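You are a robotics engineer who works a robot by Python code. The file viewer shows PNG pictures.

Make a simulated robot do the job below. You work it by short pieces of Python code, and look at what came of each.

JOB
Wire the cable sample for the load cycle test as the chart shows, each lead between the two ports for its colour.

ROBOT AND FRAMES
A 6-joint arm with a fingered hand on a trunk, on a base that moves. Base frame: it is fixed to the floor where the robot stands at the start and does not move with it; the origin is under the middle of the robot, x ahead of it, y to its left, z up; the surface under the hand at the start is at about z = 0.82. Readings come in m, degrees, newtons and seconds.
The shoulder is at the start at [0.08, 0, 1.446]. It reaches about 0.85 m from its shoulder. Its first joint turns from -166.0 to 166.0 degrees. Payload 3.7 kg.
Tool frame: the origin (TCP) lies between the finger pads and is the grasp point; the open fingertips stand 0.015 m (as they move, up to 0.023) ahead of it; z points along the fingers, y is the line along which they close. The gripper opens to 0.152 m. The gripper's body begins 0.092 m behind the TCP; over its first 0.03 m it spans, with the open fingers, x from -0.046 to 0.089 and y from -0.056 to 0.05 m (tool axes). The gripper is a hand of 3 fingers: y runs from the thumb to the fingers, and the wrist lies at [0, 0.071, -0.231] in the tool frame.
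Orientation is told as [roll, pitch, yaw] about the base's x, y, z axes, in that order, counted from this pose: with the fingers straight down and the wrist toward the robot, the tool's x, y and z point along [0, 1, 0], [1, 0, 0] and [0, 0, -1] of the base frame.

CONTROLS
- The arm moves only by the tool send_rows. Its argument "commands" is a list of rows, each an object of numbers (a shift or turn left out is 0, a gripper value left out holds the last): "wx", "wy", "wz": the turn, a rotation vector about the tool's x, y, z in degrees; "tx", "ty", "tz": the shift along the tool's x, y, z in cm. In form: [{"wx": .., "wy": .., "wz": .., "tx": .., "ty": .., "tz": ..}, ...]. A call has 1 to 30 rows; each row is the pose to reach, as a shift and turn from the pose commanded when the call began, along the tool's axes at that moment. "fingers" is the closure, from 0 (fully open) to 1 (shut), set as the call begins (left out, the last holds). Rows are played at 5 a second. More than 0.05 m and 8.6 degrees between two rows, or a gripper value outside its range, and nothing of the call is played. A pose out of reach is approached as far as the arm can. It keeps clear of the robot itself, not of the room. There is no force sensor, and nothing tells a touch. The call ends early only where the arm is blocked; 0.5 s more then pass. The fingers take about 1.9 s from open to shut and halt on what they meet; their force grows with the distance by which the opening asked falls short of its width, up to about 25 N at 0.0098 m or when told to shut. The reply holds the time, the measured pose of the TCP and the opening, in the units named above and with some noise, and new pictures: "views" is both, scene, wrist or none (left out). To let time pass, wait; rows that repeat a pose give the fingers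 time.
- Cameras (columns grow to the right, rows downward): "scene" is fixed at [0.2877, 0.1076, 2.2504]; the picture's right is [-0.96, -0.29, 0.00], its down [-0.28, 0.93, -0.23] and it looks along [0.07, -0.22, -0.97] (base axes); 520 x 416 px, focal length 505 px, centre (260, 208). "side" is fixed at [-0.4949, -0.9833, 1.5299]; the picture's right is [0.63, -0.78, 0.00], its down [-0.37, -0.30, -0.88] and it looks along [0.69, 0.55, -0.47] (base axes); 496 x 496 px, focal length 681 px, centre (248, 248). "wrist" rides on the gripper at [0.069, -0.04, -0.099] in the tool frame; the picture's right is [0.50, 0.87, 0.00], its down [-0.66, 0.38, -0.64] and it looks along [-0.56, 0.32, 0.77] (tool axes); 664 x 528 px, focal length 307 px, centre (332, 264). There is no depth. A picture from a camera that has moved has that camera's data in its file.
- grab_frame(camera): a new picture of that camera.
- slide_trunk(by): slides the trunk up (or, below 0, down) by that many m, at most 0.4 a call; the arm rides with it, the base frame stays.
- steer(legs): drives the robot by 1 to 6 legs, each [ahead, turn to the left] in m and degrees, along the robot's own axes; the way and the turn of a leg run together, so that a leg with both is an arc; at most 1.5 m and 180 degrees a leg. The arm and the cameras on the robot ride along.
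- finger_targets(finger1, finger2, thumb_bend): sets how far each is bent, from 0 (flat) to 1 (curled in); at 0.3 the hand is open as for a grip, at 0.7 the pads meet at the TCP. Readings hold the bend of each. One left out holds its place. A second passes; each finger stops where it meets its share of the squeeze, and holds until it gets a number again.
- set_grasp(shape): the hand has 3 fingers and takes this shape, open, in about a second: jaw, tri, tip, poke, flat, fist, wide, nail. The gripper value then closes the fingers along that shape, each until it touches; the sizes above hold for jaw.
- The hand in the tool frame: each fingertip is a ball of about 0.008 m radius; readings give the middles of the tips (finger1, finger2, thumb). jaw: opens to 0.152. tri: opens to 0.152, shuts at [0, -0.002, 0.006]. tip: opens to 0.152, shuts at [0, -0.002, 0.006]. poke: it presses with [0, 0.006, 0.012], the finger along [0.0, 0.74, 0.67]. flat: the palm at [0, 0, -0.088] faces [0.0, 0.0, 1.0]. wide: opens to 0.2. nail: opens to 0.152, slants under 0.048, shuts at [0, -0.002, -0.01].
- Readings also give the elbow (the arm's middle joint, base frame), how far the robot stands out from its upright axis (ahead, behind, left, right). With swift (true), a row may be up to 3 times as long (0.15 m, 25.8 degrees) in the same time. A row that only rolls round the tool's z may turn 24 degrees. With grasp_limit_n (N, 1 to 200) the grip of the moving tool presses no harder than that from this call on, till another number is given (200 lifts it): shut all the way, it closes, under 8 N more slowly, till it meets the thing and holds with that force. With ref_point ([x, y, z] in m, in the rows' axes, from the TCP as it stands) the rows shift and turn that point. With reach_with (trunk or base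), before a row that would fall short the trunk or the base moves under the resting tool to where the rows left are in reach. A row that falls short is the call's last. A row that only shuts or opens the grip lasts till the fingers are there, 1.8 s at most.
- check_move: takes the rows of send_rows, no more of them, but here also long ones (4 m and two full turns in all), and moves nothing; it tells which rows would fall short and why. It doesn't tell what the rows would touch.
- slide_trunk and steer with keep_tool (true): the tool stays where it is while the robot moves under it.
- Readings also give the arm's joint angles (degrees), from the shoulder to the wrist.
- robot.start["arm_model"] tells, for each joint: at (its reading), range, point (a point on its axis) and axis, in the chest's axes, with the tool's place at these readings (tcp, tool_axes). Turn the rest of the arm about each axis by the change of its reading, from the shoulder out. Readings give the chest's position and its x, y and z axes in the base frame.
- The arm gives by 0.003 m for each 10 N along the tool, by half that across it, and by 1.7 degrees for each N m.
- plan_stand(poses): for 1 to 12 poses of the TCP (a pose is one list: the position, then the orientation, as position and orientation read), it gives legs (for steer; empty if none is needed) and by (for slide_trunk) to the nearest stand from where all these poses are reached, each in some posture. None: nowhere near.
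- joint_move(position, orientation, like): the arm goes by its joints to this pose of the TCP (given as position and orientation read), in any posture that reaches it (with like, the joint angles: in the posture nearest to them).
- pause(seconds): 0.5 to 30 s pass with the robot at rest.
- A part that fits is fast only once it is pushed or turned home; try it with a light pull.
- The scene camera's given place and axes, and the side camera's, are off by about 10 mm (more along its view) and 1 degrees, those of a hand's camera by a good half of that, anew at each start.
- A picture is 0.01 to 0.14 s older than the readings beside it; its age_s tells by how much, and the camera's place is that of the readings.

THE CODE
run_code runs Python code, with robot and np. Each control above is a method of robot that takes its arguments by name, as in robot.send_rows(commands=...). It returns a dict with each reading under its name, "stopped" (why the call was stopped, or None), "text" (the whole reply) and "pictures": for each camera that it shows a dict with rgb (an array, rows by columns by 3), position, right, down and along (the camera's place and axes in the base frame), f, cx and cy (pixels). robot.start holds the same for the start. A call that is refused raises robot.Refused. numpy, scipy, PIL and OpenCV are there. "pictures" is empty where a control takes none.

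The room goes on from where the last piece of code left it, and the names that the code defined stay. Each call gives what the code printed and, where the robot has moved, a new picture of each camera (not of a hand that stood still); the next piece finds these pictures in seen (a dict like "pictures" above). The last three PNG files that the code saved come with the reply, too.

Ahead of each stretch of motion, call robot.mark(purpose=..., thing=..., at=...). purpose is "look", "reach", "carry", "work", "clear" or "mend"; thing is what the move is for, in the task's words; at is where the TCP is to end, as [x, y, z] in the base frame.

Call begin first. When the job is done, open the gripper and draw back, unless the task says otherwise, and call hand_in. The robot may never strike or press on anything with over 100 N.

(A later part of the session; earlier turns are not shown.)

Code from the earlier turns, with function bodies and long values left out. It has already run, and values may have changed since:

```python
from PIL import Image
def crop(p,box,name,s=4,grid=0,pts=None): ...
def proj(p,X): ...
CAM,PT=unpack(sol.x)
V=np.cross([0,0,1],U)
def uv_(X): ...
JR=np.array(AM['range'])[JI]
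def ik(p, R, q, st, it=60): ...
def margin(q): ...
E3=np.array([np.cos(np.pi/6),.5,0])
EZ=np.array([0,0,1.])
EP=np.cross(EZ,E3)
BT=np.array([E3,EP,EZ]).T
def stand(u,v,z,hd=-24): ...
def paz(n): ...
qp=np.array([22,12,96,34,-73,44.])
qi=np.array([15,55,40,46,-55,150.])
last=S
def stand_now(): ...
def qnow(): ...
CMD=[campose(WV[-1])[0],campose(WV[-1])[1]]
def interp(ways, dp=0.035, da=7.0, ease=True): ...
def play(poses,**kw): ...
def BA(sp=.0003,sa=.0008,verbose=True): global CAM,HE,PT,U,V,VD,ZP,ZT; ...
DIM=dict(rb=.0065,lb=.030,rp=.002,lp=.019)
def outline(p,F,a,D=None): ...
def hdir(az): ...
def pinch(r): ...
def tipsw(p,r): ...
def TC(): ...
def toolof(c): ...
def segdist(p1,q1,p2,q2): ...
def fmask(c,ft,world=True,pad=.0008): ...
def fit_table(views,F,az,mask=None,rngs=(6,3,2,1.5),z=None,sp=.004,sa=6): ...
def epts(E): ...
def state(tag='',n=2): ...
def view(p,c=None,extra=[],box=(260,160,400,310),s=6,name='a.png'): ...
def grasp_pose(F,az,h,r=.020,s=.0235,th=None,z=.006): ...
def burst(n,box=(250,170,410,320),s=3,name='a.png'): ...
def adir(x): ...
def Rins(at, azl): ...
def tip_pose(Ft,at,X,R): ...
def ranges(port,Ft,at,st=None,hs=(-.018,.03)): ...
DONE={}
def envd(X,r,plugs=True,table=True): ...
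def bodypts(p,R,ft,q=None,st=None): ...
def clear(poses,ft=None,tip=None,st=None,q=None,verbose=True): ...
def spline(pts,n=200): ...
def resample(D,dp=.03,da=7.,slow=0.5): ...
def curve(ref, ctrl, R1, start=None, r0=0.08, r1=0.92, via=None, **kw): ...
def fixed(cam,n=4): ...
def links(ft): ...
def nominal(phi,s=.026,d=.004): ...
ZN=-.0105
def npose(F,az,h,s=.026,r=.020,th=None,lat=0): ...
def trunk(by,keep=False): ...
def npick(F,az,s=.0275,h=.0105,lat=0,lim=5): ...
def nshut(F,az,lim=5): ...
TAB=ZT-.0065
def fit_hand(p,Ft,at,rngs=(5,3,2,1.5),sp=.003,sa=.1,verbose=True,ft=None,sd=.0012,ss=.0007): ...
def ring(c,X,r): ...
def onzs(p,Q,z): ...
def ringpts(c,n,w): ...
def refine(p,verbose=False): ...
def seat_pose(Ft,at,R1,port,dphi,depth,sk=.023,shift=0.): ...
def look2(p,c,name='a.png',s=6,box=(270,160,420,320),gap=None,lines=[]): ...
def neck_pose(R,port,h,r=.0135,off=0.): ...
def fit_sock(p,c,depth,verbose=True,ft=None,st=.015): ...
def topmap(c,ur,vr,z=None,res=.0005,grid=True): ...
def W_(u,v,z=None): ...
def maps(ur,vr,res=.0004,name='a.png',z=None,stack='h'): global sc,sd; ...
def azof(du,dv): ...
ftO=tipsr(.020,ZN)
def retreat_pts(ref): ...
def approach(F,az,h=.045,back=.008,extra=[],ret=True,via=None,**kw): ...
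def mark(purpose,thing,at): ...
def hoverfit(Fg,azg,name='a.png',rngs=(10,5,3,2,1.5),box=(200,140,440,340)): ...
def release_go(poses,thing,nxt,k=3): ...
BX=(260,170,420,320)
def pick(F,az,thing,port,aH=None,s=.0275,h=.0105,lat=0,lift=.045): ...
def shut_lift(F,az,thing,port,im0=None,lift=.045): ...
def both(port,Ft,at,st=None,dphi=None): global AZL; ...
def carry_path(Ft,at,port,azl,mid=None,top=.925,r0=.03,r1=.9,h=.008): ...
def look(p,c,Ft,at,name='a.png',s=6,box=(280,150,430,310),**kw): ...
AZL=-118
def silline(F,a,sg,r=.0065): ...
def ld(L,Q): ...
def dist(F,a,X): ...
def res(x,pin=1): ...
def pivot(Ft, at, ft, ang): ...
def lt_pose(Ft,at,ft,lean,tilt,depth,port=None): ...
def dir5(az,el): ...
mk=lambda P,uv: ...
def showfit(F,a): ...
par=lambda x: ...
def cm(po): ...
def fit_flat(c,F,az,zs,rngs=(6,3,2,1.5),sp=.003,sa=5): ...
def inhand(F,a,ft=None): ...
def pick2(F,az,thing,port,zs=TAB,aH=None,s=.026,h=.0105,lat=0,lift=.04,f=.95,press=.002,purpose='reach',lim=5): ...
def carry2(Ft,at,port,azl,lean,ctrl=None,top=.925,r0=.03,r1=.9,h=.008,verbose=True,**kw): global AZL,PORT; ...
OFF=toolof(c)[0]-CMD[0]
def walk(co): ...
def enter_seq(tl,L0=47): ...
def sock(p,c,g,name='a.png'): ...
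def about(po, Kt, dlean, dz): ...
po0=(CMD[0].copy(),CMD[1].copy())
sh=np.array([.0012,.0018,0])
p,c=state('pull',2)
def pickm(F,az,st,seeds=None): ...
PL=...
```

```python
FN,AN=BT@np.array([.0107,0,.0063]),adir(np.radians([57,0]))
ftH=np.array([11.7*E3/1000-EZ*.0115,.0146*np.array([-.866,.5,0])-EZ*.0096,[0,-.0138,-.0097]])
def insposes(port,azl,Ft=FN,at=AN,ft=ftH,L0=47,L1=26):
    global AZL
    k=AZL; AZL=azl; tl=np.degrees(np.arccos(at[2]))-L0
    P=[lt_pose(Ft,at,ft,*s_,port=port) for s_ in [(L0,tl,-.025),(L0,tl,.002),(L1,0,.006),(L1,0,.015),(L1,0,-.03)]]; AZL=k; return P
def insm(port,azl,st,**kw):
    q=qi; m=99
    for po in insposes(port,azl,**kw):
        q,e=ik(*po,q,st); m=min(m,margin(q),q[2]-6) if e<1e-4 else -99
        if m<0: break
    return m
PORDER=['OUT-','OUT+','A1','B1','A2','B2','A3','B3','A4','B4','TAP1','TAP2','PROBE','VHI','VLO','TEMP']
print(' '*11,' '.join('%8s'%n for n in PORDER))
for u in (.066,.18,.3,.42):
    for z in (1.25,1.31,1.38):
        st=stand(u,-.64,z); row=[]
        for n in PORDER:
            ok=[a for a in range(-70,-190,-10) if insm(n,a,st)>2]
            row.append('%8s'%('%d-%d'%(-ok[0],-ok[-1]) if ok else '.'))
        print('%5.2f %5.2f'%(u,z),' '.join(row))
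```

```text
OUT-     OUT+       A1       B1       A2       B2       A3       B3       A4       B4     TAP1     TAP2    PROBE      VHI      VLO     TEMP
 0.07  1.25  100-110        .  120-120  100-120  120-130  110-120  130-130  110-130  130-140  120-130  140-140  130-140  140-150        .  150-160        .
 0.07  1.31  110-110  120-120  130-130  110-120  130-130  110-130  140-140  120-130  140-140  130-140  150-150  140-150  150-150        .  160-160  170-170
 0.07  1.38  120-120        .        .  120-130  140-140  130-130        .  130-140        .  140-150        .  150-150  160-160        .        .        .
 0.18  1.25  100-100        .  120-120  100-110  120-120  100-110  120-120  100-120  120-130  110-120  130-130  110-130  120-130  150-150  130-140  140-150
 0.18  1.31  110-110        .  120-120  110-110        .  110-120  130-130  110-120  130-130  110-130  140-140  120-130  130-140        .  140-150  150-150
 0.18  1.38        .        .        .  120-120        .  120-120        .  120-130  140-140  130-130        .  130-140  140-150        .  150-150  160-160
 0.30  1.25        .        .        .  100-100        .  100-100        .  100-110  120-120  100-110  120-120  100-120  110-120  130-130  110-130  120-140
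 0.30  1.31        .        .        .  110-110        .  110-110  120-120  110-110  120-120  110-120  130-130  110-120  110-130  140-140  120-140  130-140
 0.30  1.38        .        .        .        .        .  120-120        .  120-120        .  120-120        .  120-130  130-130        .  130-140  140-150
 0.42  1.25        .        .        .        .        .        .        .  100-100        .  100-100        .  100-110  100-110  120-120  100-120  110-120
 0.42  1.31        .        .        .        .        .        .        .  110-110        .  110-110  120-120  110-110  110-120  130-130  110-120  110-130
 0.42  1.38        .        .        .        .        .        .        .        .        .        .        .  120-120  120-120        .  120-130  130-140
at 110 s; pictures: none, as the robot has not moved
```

```python
def plugclear(poses,ft,done=None):
    best=(9,)
    for i,(p_,R_) in enumerate(poses):
        B=[]
        for k,(x,y,r_) in enumerate(links(ft)):
            for s_ in np.linspace(0,1,7): B.append(('f%d'%(k//3+1),p_+R_@(x+(y-x)*s_),r_))
        B+=[b for b in bodypts(p_,R_,ft) if b[0] in('palm','cam','flange')]
        for n in (done or DONE):
            for nm,X,r_ in B:
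                w=X-PT[n]; h_=np.hypot(w[0],w[1])
                d=min(np.hypot(max(h_-.0065,0),max(w[2]-.035,0)),np.hypot(max(h_-.0035,0),max(w[2]-.049,0)))-r_
                if d<best[0]: best=(d,nm,n,i)
    return (round(best[0]*1000),)+best[1:]
for L0 in (47,40):
    print(L0,[(a,plugclear(insposes('OUT-',a,L0=L0),ftH)[0]) for a in range(-94,-140,-4)])
for hd,z in [(-24,1.2),(-24,1.25),(-24,1.31),(-24,1.35),(6,1.25),(6,1.31),(21,1.25),(21,1.31)]:
    st=stand(.066,-.64,z,hd)
    print(hd,z,[[ (a,int(m)) for a in range(-90,-150,-4) for m in [insm(n,a,st,L0=43)] if m>1] for n in ('OUT-','OUT+')])
for hd in (-54,-69,-84):
    print(hd,[(z,[int(pickm(PT[n+'_t']-hdir(paz(n))*.0187,paz(n),stand(.066,-.64,z,hd))[0]) for n in ('red1','red2')]) for z in (1.1,1.15,1.2,1.25,1.3)])
print(last['stands out'])
```

```text
47 [(-94, 10), (-98, 5), (-102, 0), (-106, -4), (-110, -8), (-114, -10), (-118, -8), (-122, -3), (-126, 2), (-130, 7), (-134, 11), (-138, 16)]
40 [(-94, 10), (-98, 5), (-102, 0), (-106, -4), (-110, -8), (-114, -9), (-118, -7), (-122, -3), (-126, 2), (-130, 7), (-134, 12), (-138, 17)]
-24 1.2 [[(-90, 21), (-94, 16), (-98, 12), (-102, 7), (-106, 3)], [(-106, 15), (-110, 9), (-114, 3)]]
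-24 1.25 [[(-94, 22), (-98, 17), (-102, 12), (-106, 8), (-110, 3)], [(-110, 11), (-114, 8), (-118, 3)]]
-24 1.31 [[(-102, 20), (-106, 15), (-110, 10), (-114, 5)], [(-122, 4)]]
-24 1.35 [[(-106, 16), (-110, 16), (-114, 10), (-118, 5)], [(-126, 3)]]
6 1.25 [[(-98, 21), (-102, 17), (-106, 12), (-110, 8), (-114, 3)], [(-114, 14), (-118, 8), (-122, 2)]]
6 1.31 [[(-106, 20), (-110, 15), (-114, 10), (-118, 5)], [(-122, 9), (-126, 3)]]
21 1.25 [[(-102, 20), (-106, 15), (-110, 11), (-114, 6), (-118, 2)], [(-118, 12), (-122, 6)]]
21 1.31 [[(-110, 18), (-114, 13), (-118, 8), (-122, 3)], [(-126, 7), (-130, 1)]]
-54 [(1.1, [2, -99]), (1.15, [6, -99]), (1.2, [-99, -99]), (1.25, [-99, -99]), (1.3, [-99, -99])]
-69 [(1.1, [4, -99]), (1.15, [7, -99]), (1.2, [-99, -99]), (1.25, [-99, -99]), (1.3, [-99, -99])]
-84 [(1.1, [7, -99]), (1.15, [11, -99]), (1.2, [-99, -99]), (1.25, [-99, -99]), (1.3, [-99, -99])]
[0.735, 0.268, 0.304, 0.304]
at 110 s; pictures: none, as the robot has not moved
```

```python
maps((-.38,.12),(-.36,.02),res=.0006)
```

```text
at 110 s; pictures: a.png
```

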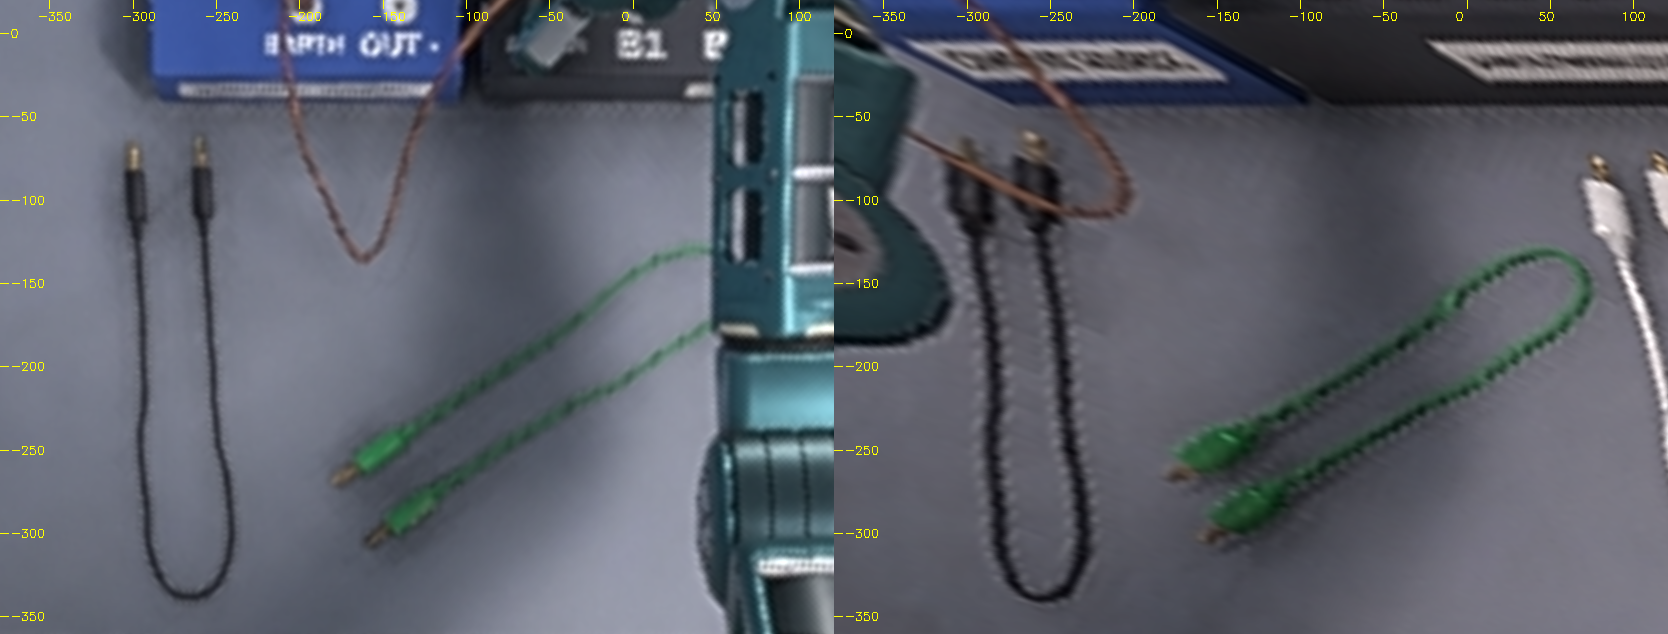

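```python
def plugF(n): return np.r_[(PT[n+'_t']-hdir(paz(n))*.0187)[:2],ZT],paz(n)
def travel(F,az,h=.045,back=.006,lat=0,mids=[],dz=0,ret=True,r0=None,via=None,down=.045,th=None,**kw):
    g=npose(F-hdir(az)*back,az,h+dz,lat=lat,th=th); ref=ZN*EZ; t1=g[0]+g[1]@ref-OFF
    t0=CMD[0]+CMD[1]@ref; z=CMD[1]@EZ
    ctrl=([t0+[0,0,.022]-z*.004,t0+[0,0,.045]-z*.03] if ret else [])+list(mids)+([t1+[0,0,down]] if down else [])+[t1]
    return curve(ref,ctrl,g[1],r0=(.17 if ret else 0) if r0 is None else r0,r1=.97,dp=.04,da=7.8,via=via,**kw)
Fg,azg=plugF('black2')
poses=travel(Fg,azg,dz=.06,mids=[W_(-.14,-.05,.995)],down=.04,lat=-.006)
o,b=clear(poses,ft=ftO); print(o[[0,len(o)//2,-1]].round(0))
clear([npose(Fg,azg,h_) for h_ in (.045,.02,.0105)],ft=ftO,st=stand(.066,-.64,1.25),q=o[-1,:6])
```

```text
rows 16 ik err 0.0 margin 14.4 at 0 maxdq 7.0 | [('f2', 'plug SCREEN', 4, 0), ('f3', 'plug SCREEN', 6, 0), ('f1', 'plug SCREEN', 16, 0), ('f1', 'box', 25, 0), ('f3', 'box', 35, 0), ('f2', 'box', 35, 0), ('palm', 'plug SCREEN', 60, 0)]
[[ -1.  38.  71.  33. -72. 158.   0.  14.]
 [-15.  36.  92.  32. -94. 124.   0.  21.]
 [-35.  29.  92.  22. -92.  90.   0.  23.]]
rows 3 ik err 0.0 margin 24.4 at 0 maxdq 4.3 | [('f2', 'table', -2, 2), ('f3', 'table', -2, 2), ('f1', 'box', 17, 1), ('f1', 'table', 18, 2), ('palm', 'table', 55, 2), ('f2', 'box', 59, 0), ('f3', 'box', 59, 0)]
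at 110 s; pictures: none, as the robot has not moved
```

```python
mark('reach','black lead plug',npose(Fg,azg,.0105)[0])
r=play(poses,fingers=.84,grasp_limit_n=200)
r=trunk(-.06)
def hover2(Fg,azg,zs=TAB,name='a.png',rngs=(10,5,3,2,1.5),box=(200,140,440,340),sp=.006,sa=8):
    global OFF
    p,c=state('hover',3); OFF=toolof(c)[0]-CMD[0]
    F,az,s,E=fit_table([c],Fg,azg,mask=fmask(c,last['fingertips'],pad=.0003),rngs=rngs,sp=sp,sa=sa,z=zs+.0065); print('plug',F,uv_(F),round(az,1),'n',len(E[0]),'good',(np.abs(s.fun)<1.2).sum(),'moved',((F-Fg)*1000).round(1))
    view(p,extra=outline(c,F,hdir(az))+epts(E),box=box,s=5,name=name); return F,az,p,c
F,az,p,c=hover2(Fg,azg)
```

```text
hover err [ 1.1  0.3 -0.6] [0.17 0.04 0.07] h [61.4 44.2 44.2] r [20.5 20.5 21.4] z [-10.4 -10.5 -10.6] [0.7, 0.7, 0.55] 1
plug [0.7015 0.0533 0.8268] [-0.2587 -0.0797] -22.8 n 55 good 52 moved [ 3.  -1.8  0. ]
at 115 s; pictures: scene, wrist, side, a.png
```

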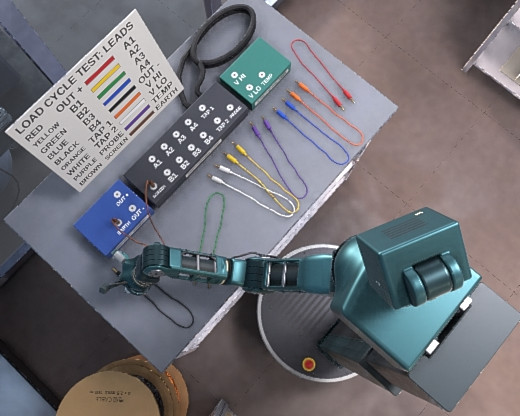

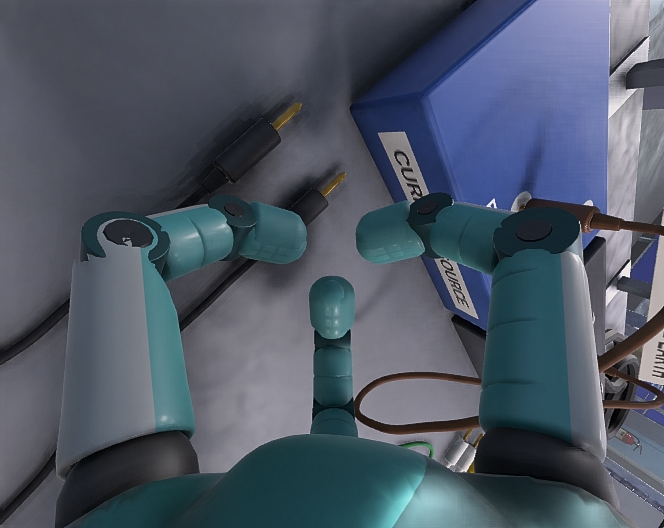

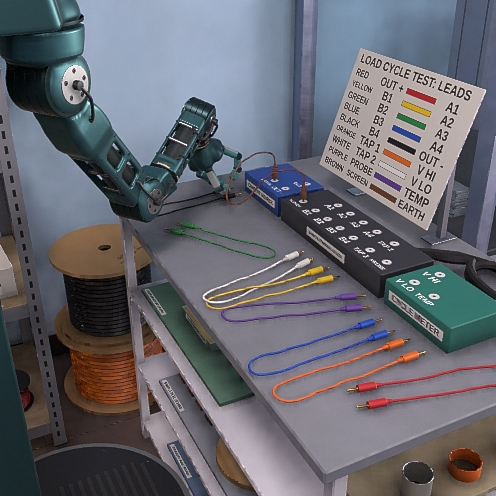

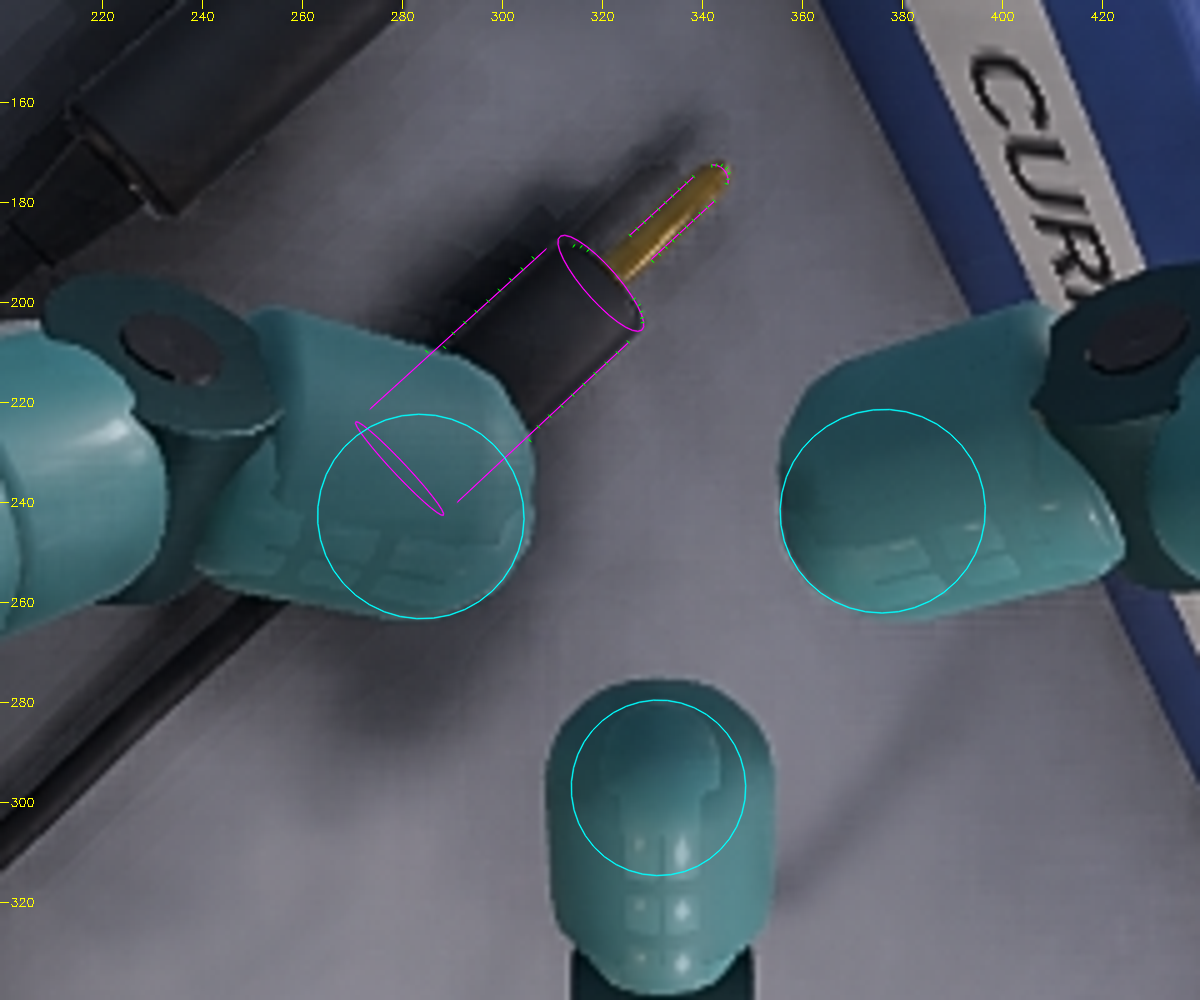

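```python
print('elbow',last['elbow'],uv_(np.array(last['elbow'])))
def pick2(F,az,thing,port,zs=TAB,aH=None,s=.028,h=.0105,lat=0,lift=.04,f=.95,press=.002,purpose='reach',lim=5,th=None,go=True):
    aH=az if aH is None else aH; FH=F-hdir(az)*s+hdir(aH)*s; z=zs-TAB
    P=lambda h_,l_:cm(npose(FH,aH,z+h_,s,lat=l_,th=th)); g=P(h,0)
    mark(purpose,thing,g[0])
    poses=interp([P(.022,lat)+(.013,),P(.0165,lat*.68)+(.02,),P(.013,lat*.35)+(.02,),g+(.02,)]) if lat else interp([P(h+.013,0)+(.014,),g+(.0068,)]); clear(poses)
    r=play(poses); p0,c0=state('down',1)
    F,az,E=fit_flat(c0,F,az,zs); a,R=toolof(c0); print('down',inhand(R.T@(F-a),R.T@hdir(az)))
    im0=view(p0,extra=outline(c0,F,hdir(az)),box=BX,s=4,name=None)
    hh=(np.array(last['fingertips'])@R.T+a)[1:,2]-zs; yaw=np.degrees(np.arcsin((R.T@hdir(az))@EP))
    if hh.max()>.0135 or abs(yaw)>6 or not go: Image.fromarray(im0).save('a.png'); print('HOLD: tips',hh,'yaw',yaw); return None,(F,az)
    return shut2(F,az,thing,port,zs,im0,lift,f,press,lim)
def shut2(F,az,thing,port,zs=TAB,im0=None,lift=.04,f=.95,press=.002,lim=5):
    r=play([(CMD[0]+[0,0,-press],CMD[1])]*3,fingers=f,grasp_limit_n=lim); p,c=state('shut',1); a,R=toolof(c)
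    F,az,E=fit_flat(c,F,az,zs,rngs=(8,4,2,1.5)); Ft,at=R.T@(F-a),R.T@hdir(az); print('shut',inhand(Ft,at))
    ims=[x for x in (im0,view(p,extra=outline(TC(),Ft,at)+epts(E),box=BX,s=4,name=None)) if x is not None]
    if lift:
        mark('carry',thing,PT[port]+[0,0,.03])
        r=play(interp([(CMD[0]+[0,0,.016],CMD[1],.008),(CMD[0]+[0,0,max(lift,.017)],CMD[1],.016)])); p,c=state('lift',3)
        Ft,at,E=fit_hand(p,Ft,at,sp=.001,sa=.03); print('lift',inhand(Ft,at))
        ims.append(view(p,extra=outline(TC(),Ft,at)+epts(E),box=BX,s=4,name=None))
    Image.fromarray(np.hstack(ims)).save('a.png'); return Ft,at
Ft,at=pick2(F,az,'black lead plug','OUT-',lat=-.009)
```

```text
elbow [0.3275, -0.0083, 0.9701] [-0.0493 -0.3957]
rows 5 ik err 0.0 margin 25.0 at 0 maxdq 1.9 | [('f3', 'table', -1, 4), ('f2', 'table', -1, 4), ('f1', 'box', 16, 1), ('f1', 'table', 19, 4), ('palm', 'table', 55, 4), ('f2', 'box', 58, 1), ('f3', 'box', 59, 1)]
down err [0.7 0.8 0.2] [0.11 0.1  0.15] h [28.2 11.  11. ] r [20.5 20.5 21.4] z [-10.4 -10.5 -10.6] [0.7, 0.7, 0.56] 3
down phi 56.1 yaw -1.6 s 28.6 d 4.7 lat 3.2
shut err [0.2 0.2 0.5] [-0.03  0.29  0.16] h [24. 11. 12.] r [12.1 15.7 15. ] z [-13.1 -10.6 -11.9] [0.74, 0.73, 0.59] 4
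shut phi 56.3 yaw -2.5 s 27.6 d 5.2 lat 0.2
lift err [ 0.4  0.6 -0.9] [0.14 0.1  0.2 ] h [60.7 48.3 49.3] r [10.  14.5 14.6] z [-12.1  -9.2  -9.8] [0.74, 0.72, 0.59] 2
hand F [12.4 -0.5  8.7] tip [28.1 -1.3 18.8] phi,yaw [56.9 -2.4] s 26.5 d 4.5 dist [np.float64(16.1), np.float64(12.3), np.float64(14.2)] n 48 sd [0.3 0.3 0.6 0.7 0.4]
lift phi 56.9 yaw -2.4 s 26.5 d 4.4 lat 0.8
at 119 s; pictures: scene, wrist, side, a.png
```

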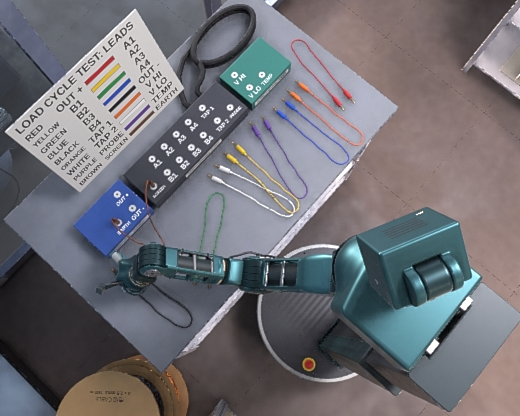

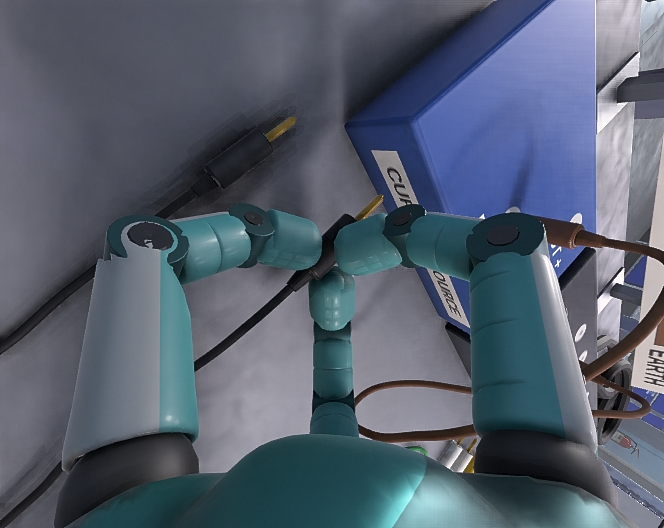

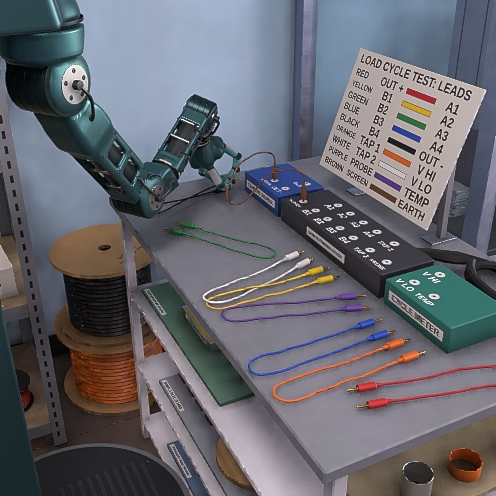

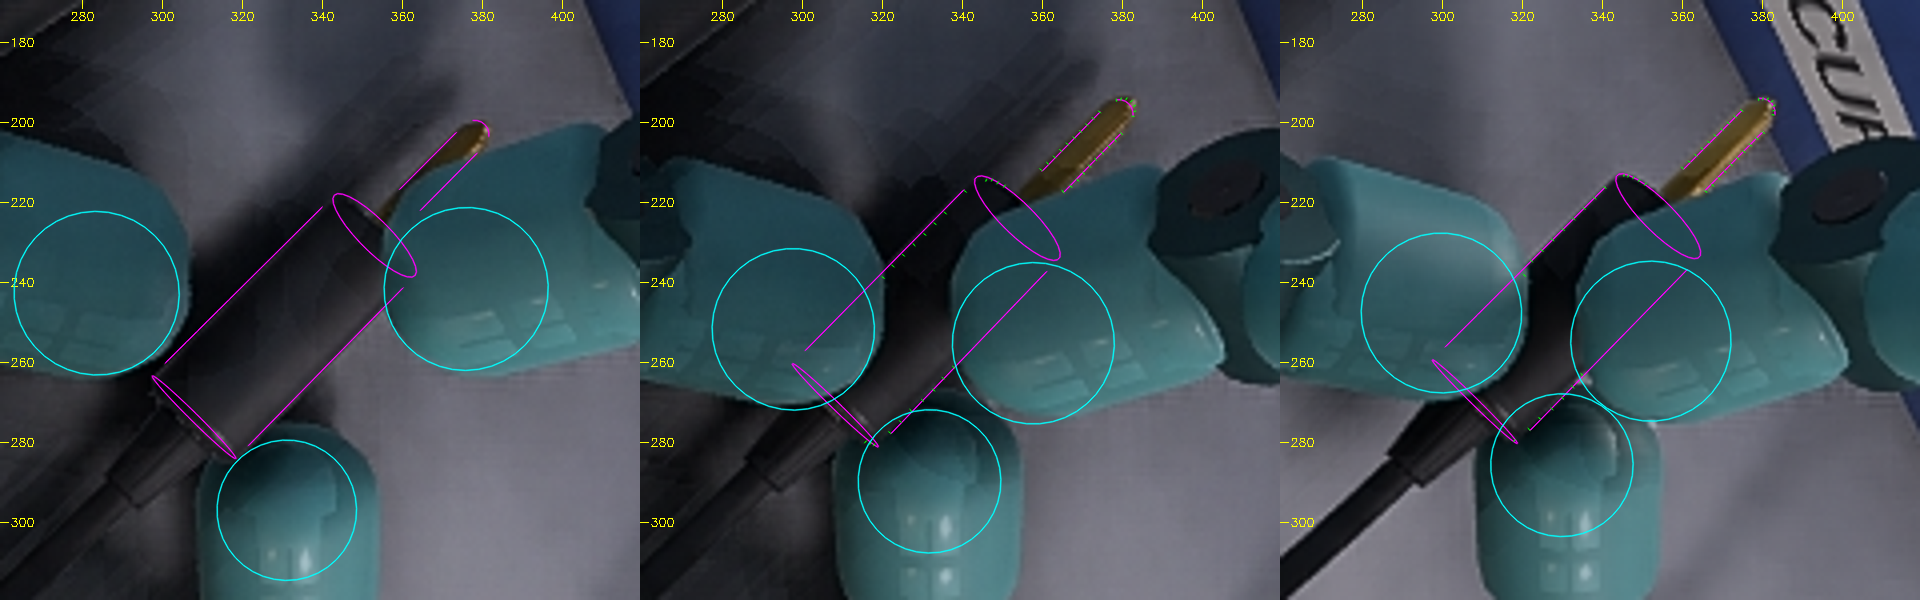

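```python
def tipnow(): return CMD[0]+CMD[1]@(Ft+at*DIM['lp'])
t0=tipnow()
poses,o=carry2(Ft,at,'OUT-',-97,47,ctrl=[t0+[0,0,.055]-V*.004,W_(-.215,-.035,.968),PT['OUT-']+[0,0,.05]],r0=.12,r1=.85,h=.006,dp=.035,da=7.8)
print(plugclear(poses,last['fingertips']),len(poses))
mark('carry','black lead plug into OUT-',poses[-1][0])
r=play(poses); p,c=state('over',3); OFF=toolof(c)[0]-CMD[0]; Ft,at=look(p,c,Ft,at,sp=.0008,sa=.025); print(inhand(Ft,at))
```

```text
rows 17 ik err 0.0 margin 15.5 at 3 maxdq 6.6 | [('tip', 'box', 5, 16), ('f1', 'plug SCREEN', 8, 16), ('f1', 'box', 17, 16), ('cam', 'chart', 26, 16), ('tip', 'plug EARTH', 29, 11), ('palm', 'plug SCREEN', 31, 16), ('f3', 'plug EARTH', 35, 16)]
(7, 'f1', 'SCREEN', 16) 17
over err [ 1.3  1.7 -1.2] [-0.02 -0.06  0.06] h [ 95.4 107.  105.7] r [10.  15.1 14.6] z [-12.1  -9.6  -9.8] [0.74, 0.72, 0.59] 2
hand F [11.9  0.   9.7] tip [27.3 -0.5 20.3] phi,yaw [55.1 -1.7] s 26.7 d 5.0 dist [np.float64(16.8), np.float64(13.3), np.float64(14.5)] n 42 sd [0.3 0.2 0.5 0.8 0.5]
tip-hole mm [-0.3  3.1  5. ] axis [-0.041 -0.137 -0.99 ] [('OUT+', 60), ('OUT-', 60)] [0.2 0.2 0.2]
phi 55.1 yaw -1.7 s 26.7 d 5.0 lat 0.6
at 123 s; pictures: scene, wrist, side, a.png
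```

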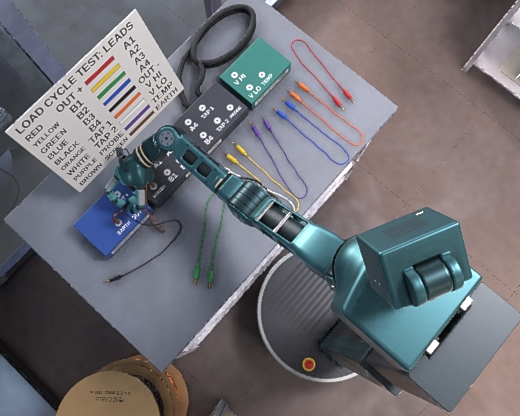

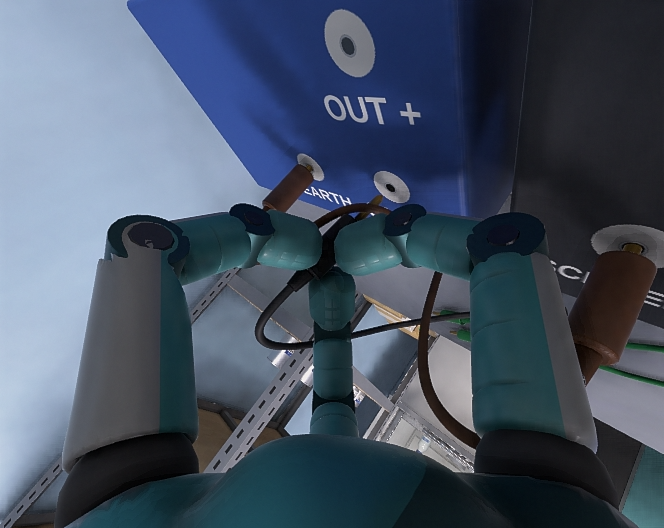

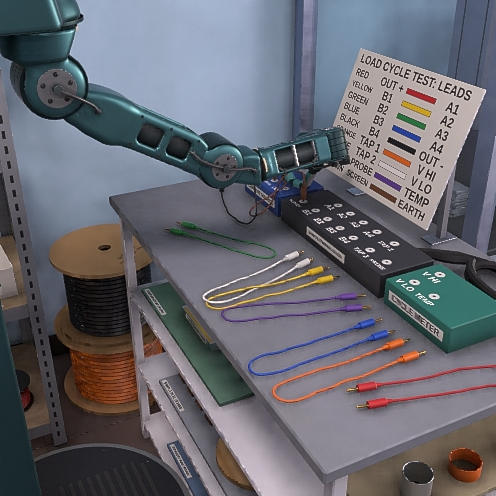

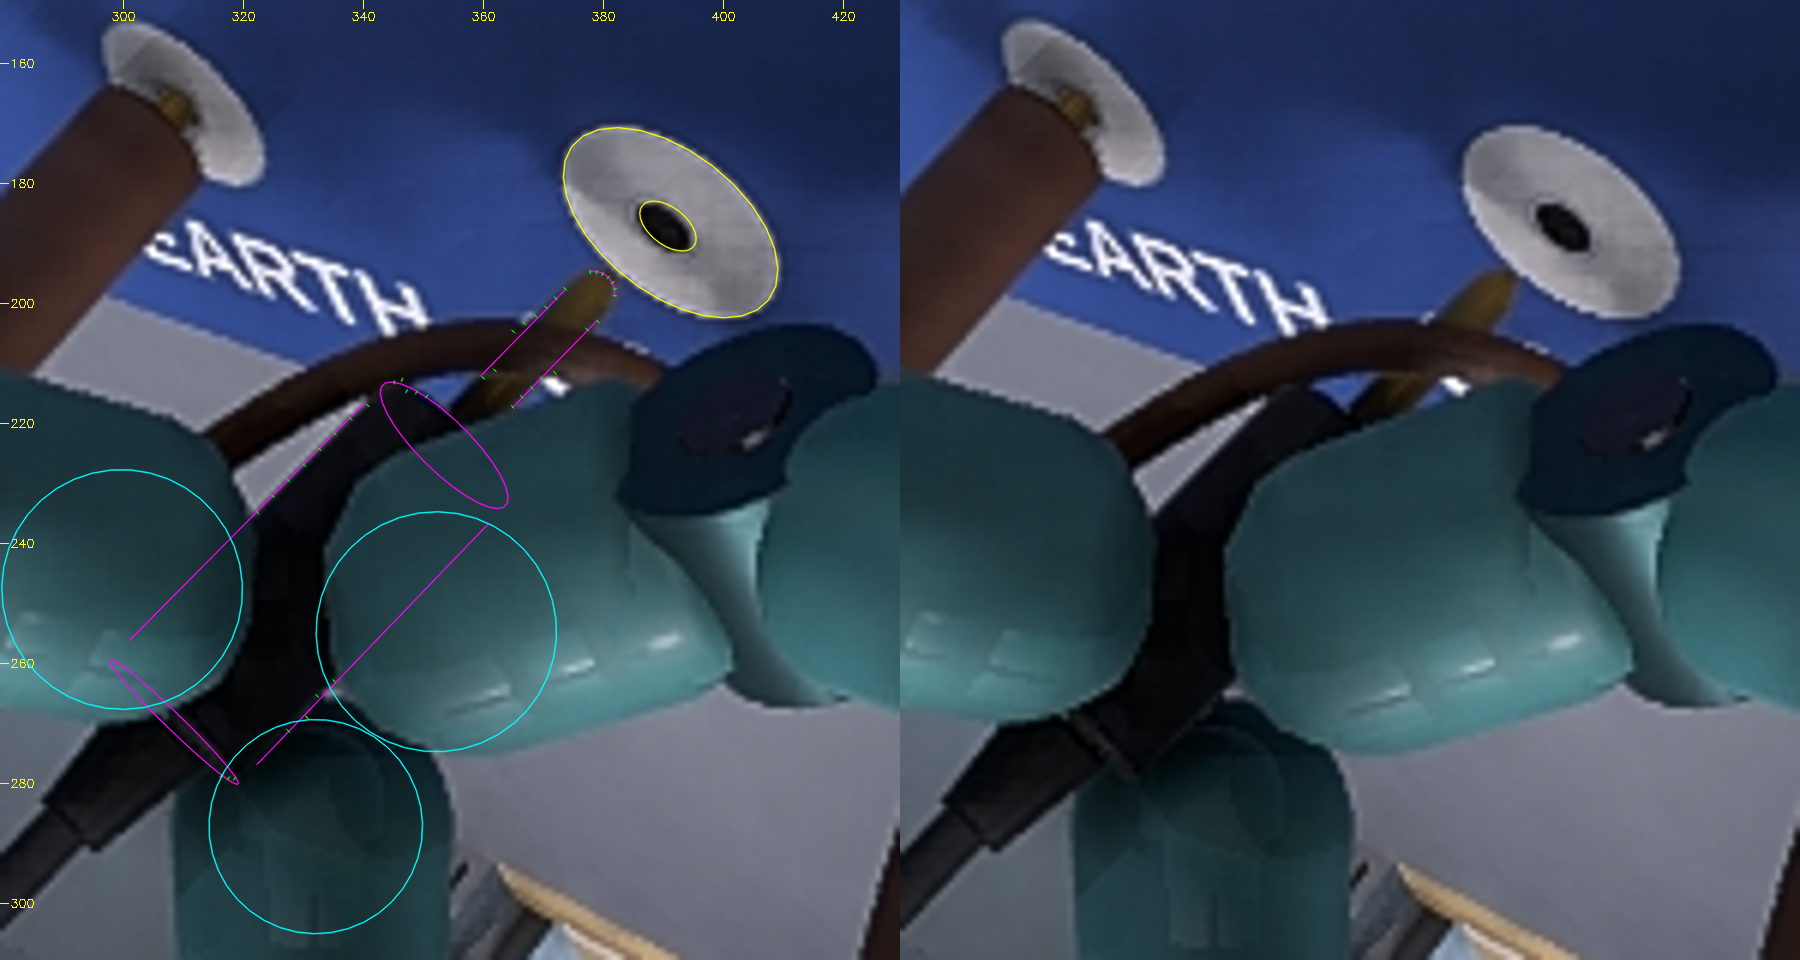

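```python
p,c=state('over',3); Ft,at=look(p,c,Ft,at,sp=.0008,sa=.025); print(inhand(Ft,at))
cs=fixed('side',6); cc=fixed('scene',6)
q=proj(cs,PT['OUT-'])[0]; crop(cs,(q[0]-80,q[1]-40,q[0]+40,q[1]+50),'b.png',8,10)
q=proj(cc,PT['OUT-'])[0]; crop(cc,(q[0]-40,q[1]-40,q[0]+60,q[1]+85),'c.png',8,10)
```

```text
over err [ 1.3  1.7 -1.2] [-0.02 -0.06  0.06] h [ 95.4 107.  105.7] r [10.  15.1 14.6] z [-12.1  -9.6  -9.8] [0.74, 0.72, 0.59] 2
hand F [11.9  0.   9.6] tip [27.2 -0.5 20.3] phi,yaw [54.9 -1.6] s 26.7 d 4.8 dist [np.float64(16.6), np.float64(13.3), np.float64(14.4)] n 41 sd [0.2 0.1 0.4 0.6 0.4]
tip-hole mm [-0.3  3.1  5. ] axis [-0.042 -0.134 -0.99 ] [('OUT+', 60), ('OUT-', 60)] [0.2 0.2 0.2]
phi 54.9 yaw -1.6 s 26.7 d 4.8 lat 0.5
at 123 s; pictures: a.png, b.png, c.png
```

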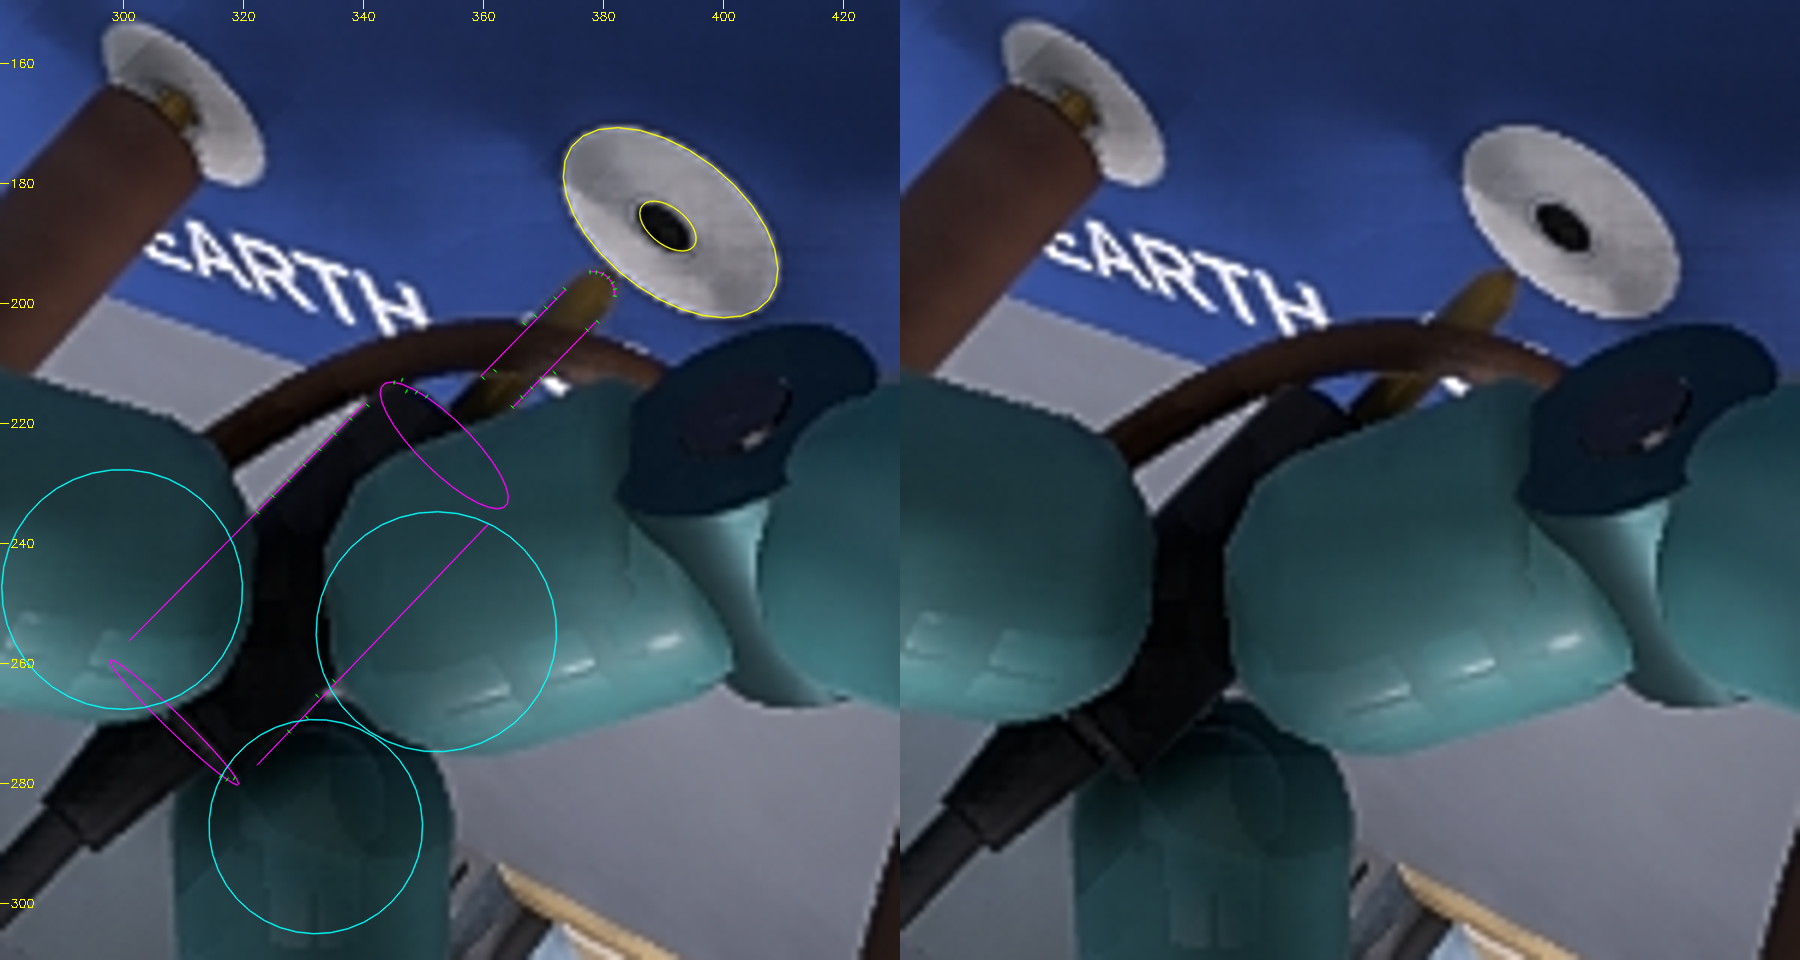

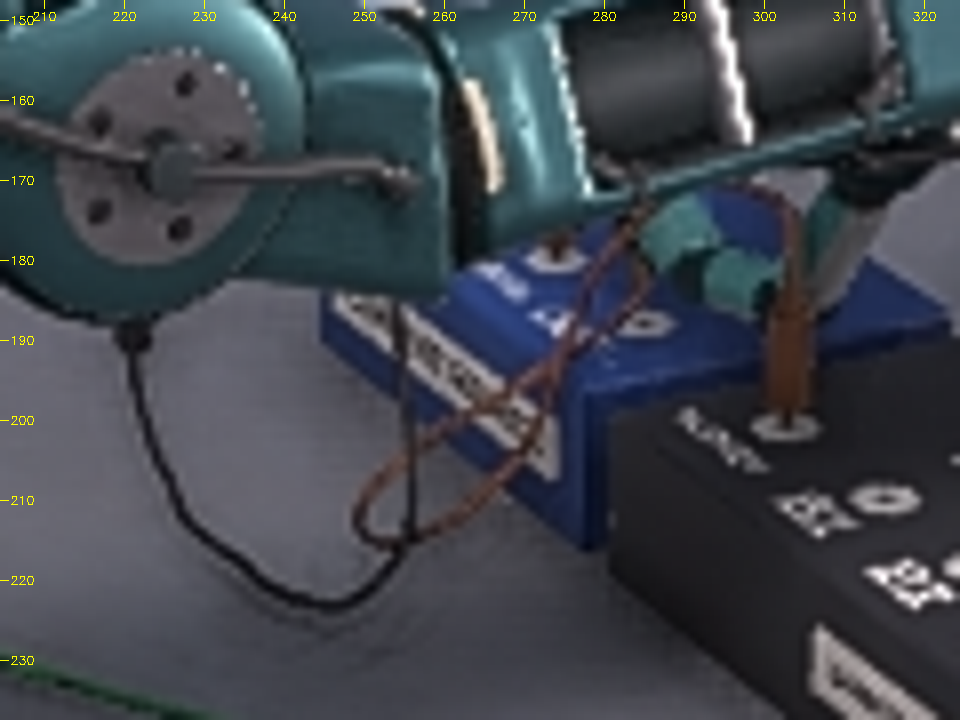

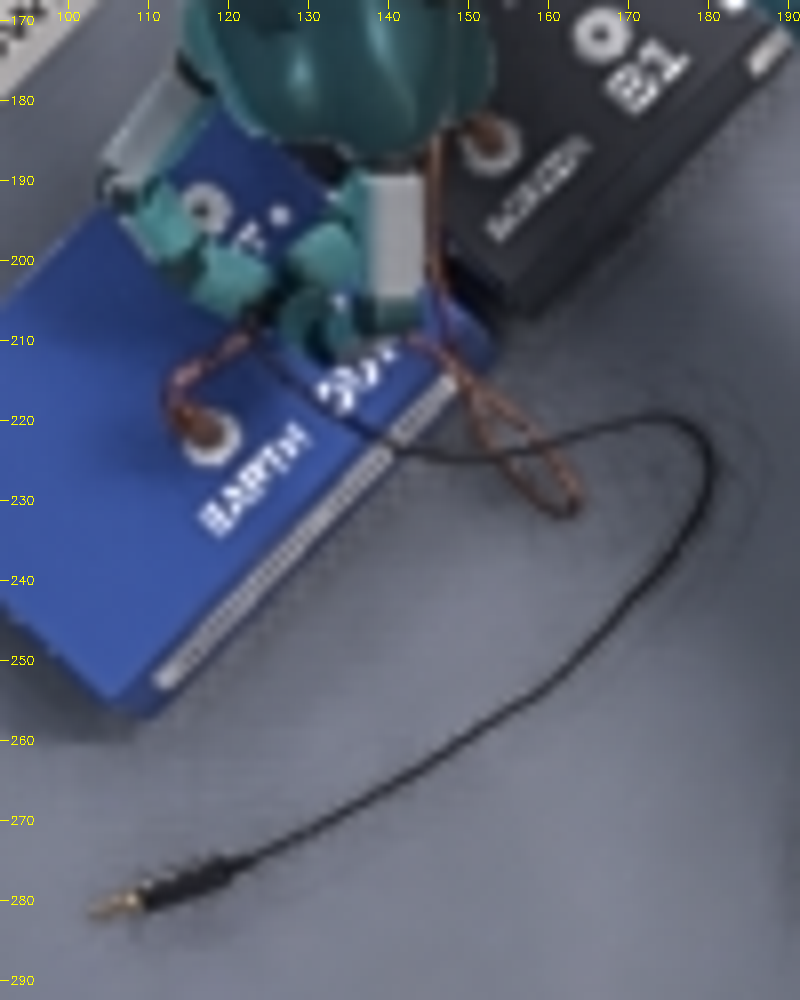

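```python
po0=(CMD[0].copy(),CMD[1].copy())
poses=interp([(po0[0]+[0,0,.092]+V*.002,po0[1],.024)]); clear(poses)
mark('mend','black lead plug, freeing the brown cable',poses[-1][0])
r=play(poses); p,c=state('up',2)
cs=fixed('side',4); cc=fixed('scene',4)
q=proj(cs,PT['OUT-'])[0]; crop(cs,(q[0]-80,q[1]-60,q[0]+40,q[1]+50),'b.png',7,10)
q=proj(cc,PT['OUT-'])[0]; crop(cc,(q[0]-40,q[1]-40,q[0]+60,q[1]+85),'c.png',7,10)
```

```text
rows 4 ik err 0.0 margin 10.0 at 3 maxdq 4.1 | [('f1', 'plug SCREEN', 14, 0), ('cam', 'chart', 34, 0), ('f1', 'box', 40, 0), ('f3', 'plug EARTH', 46, 0), ('f2', 'plug EARTH', 53, 0), ('palm', 'plug SCREEN', 54, 0), ('f1', 'plug EARTH', 55, 0)]
up err [ 0.3  0.8 -1.6] [-0.11 -0.02  0.03] h [184.3 199.3 197.3] r [12.4 14.4 14.6] z [-10.7 -10.1  -9.8] [0.74, 0.72, 0.59] 1
at 125 s; pictures: scene, wrist, side, b.png, c.png
```

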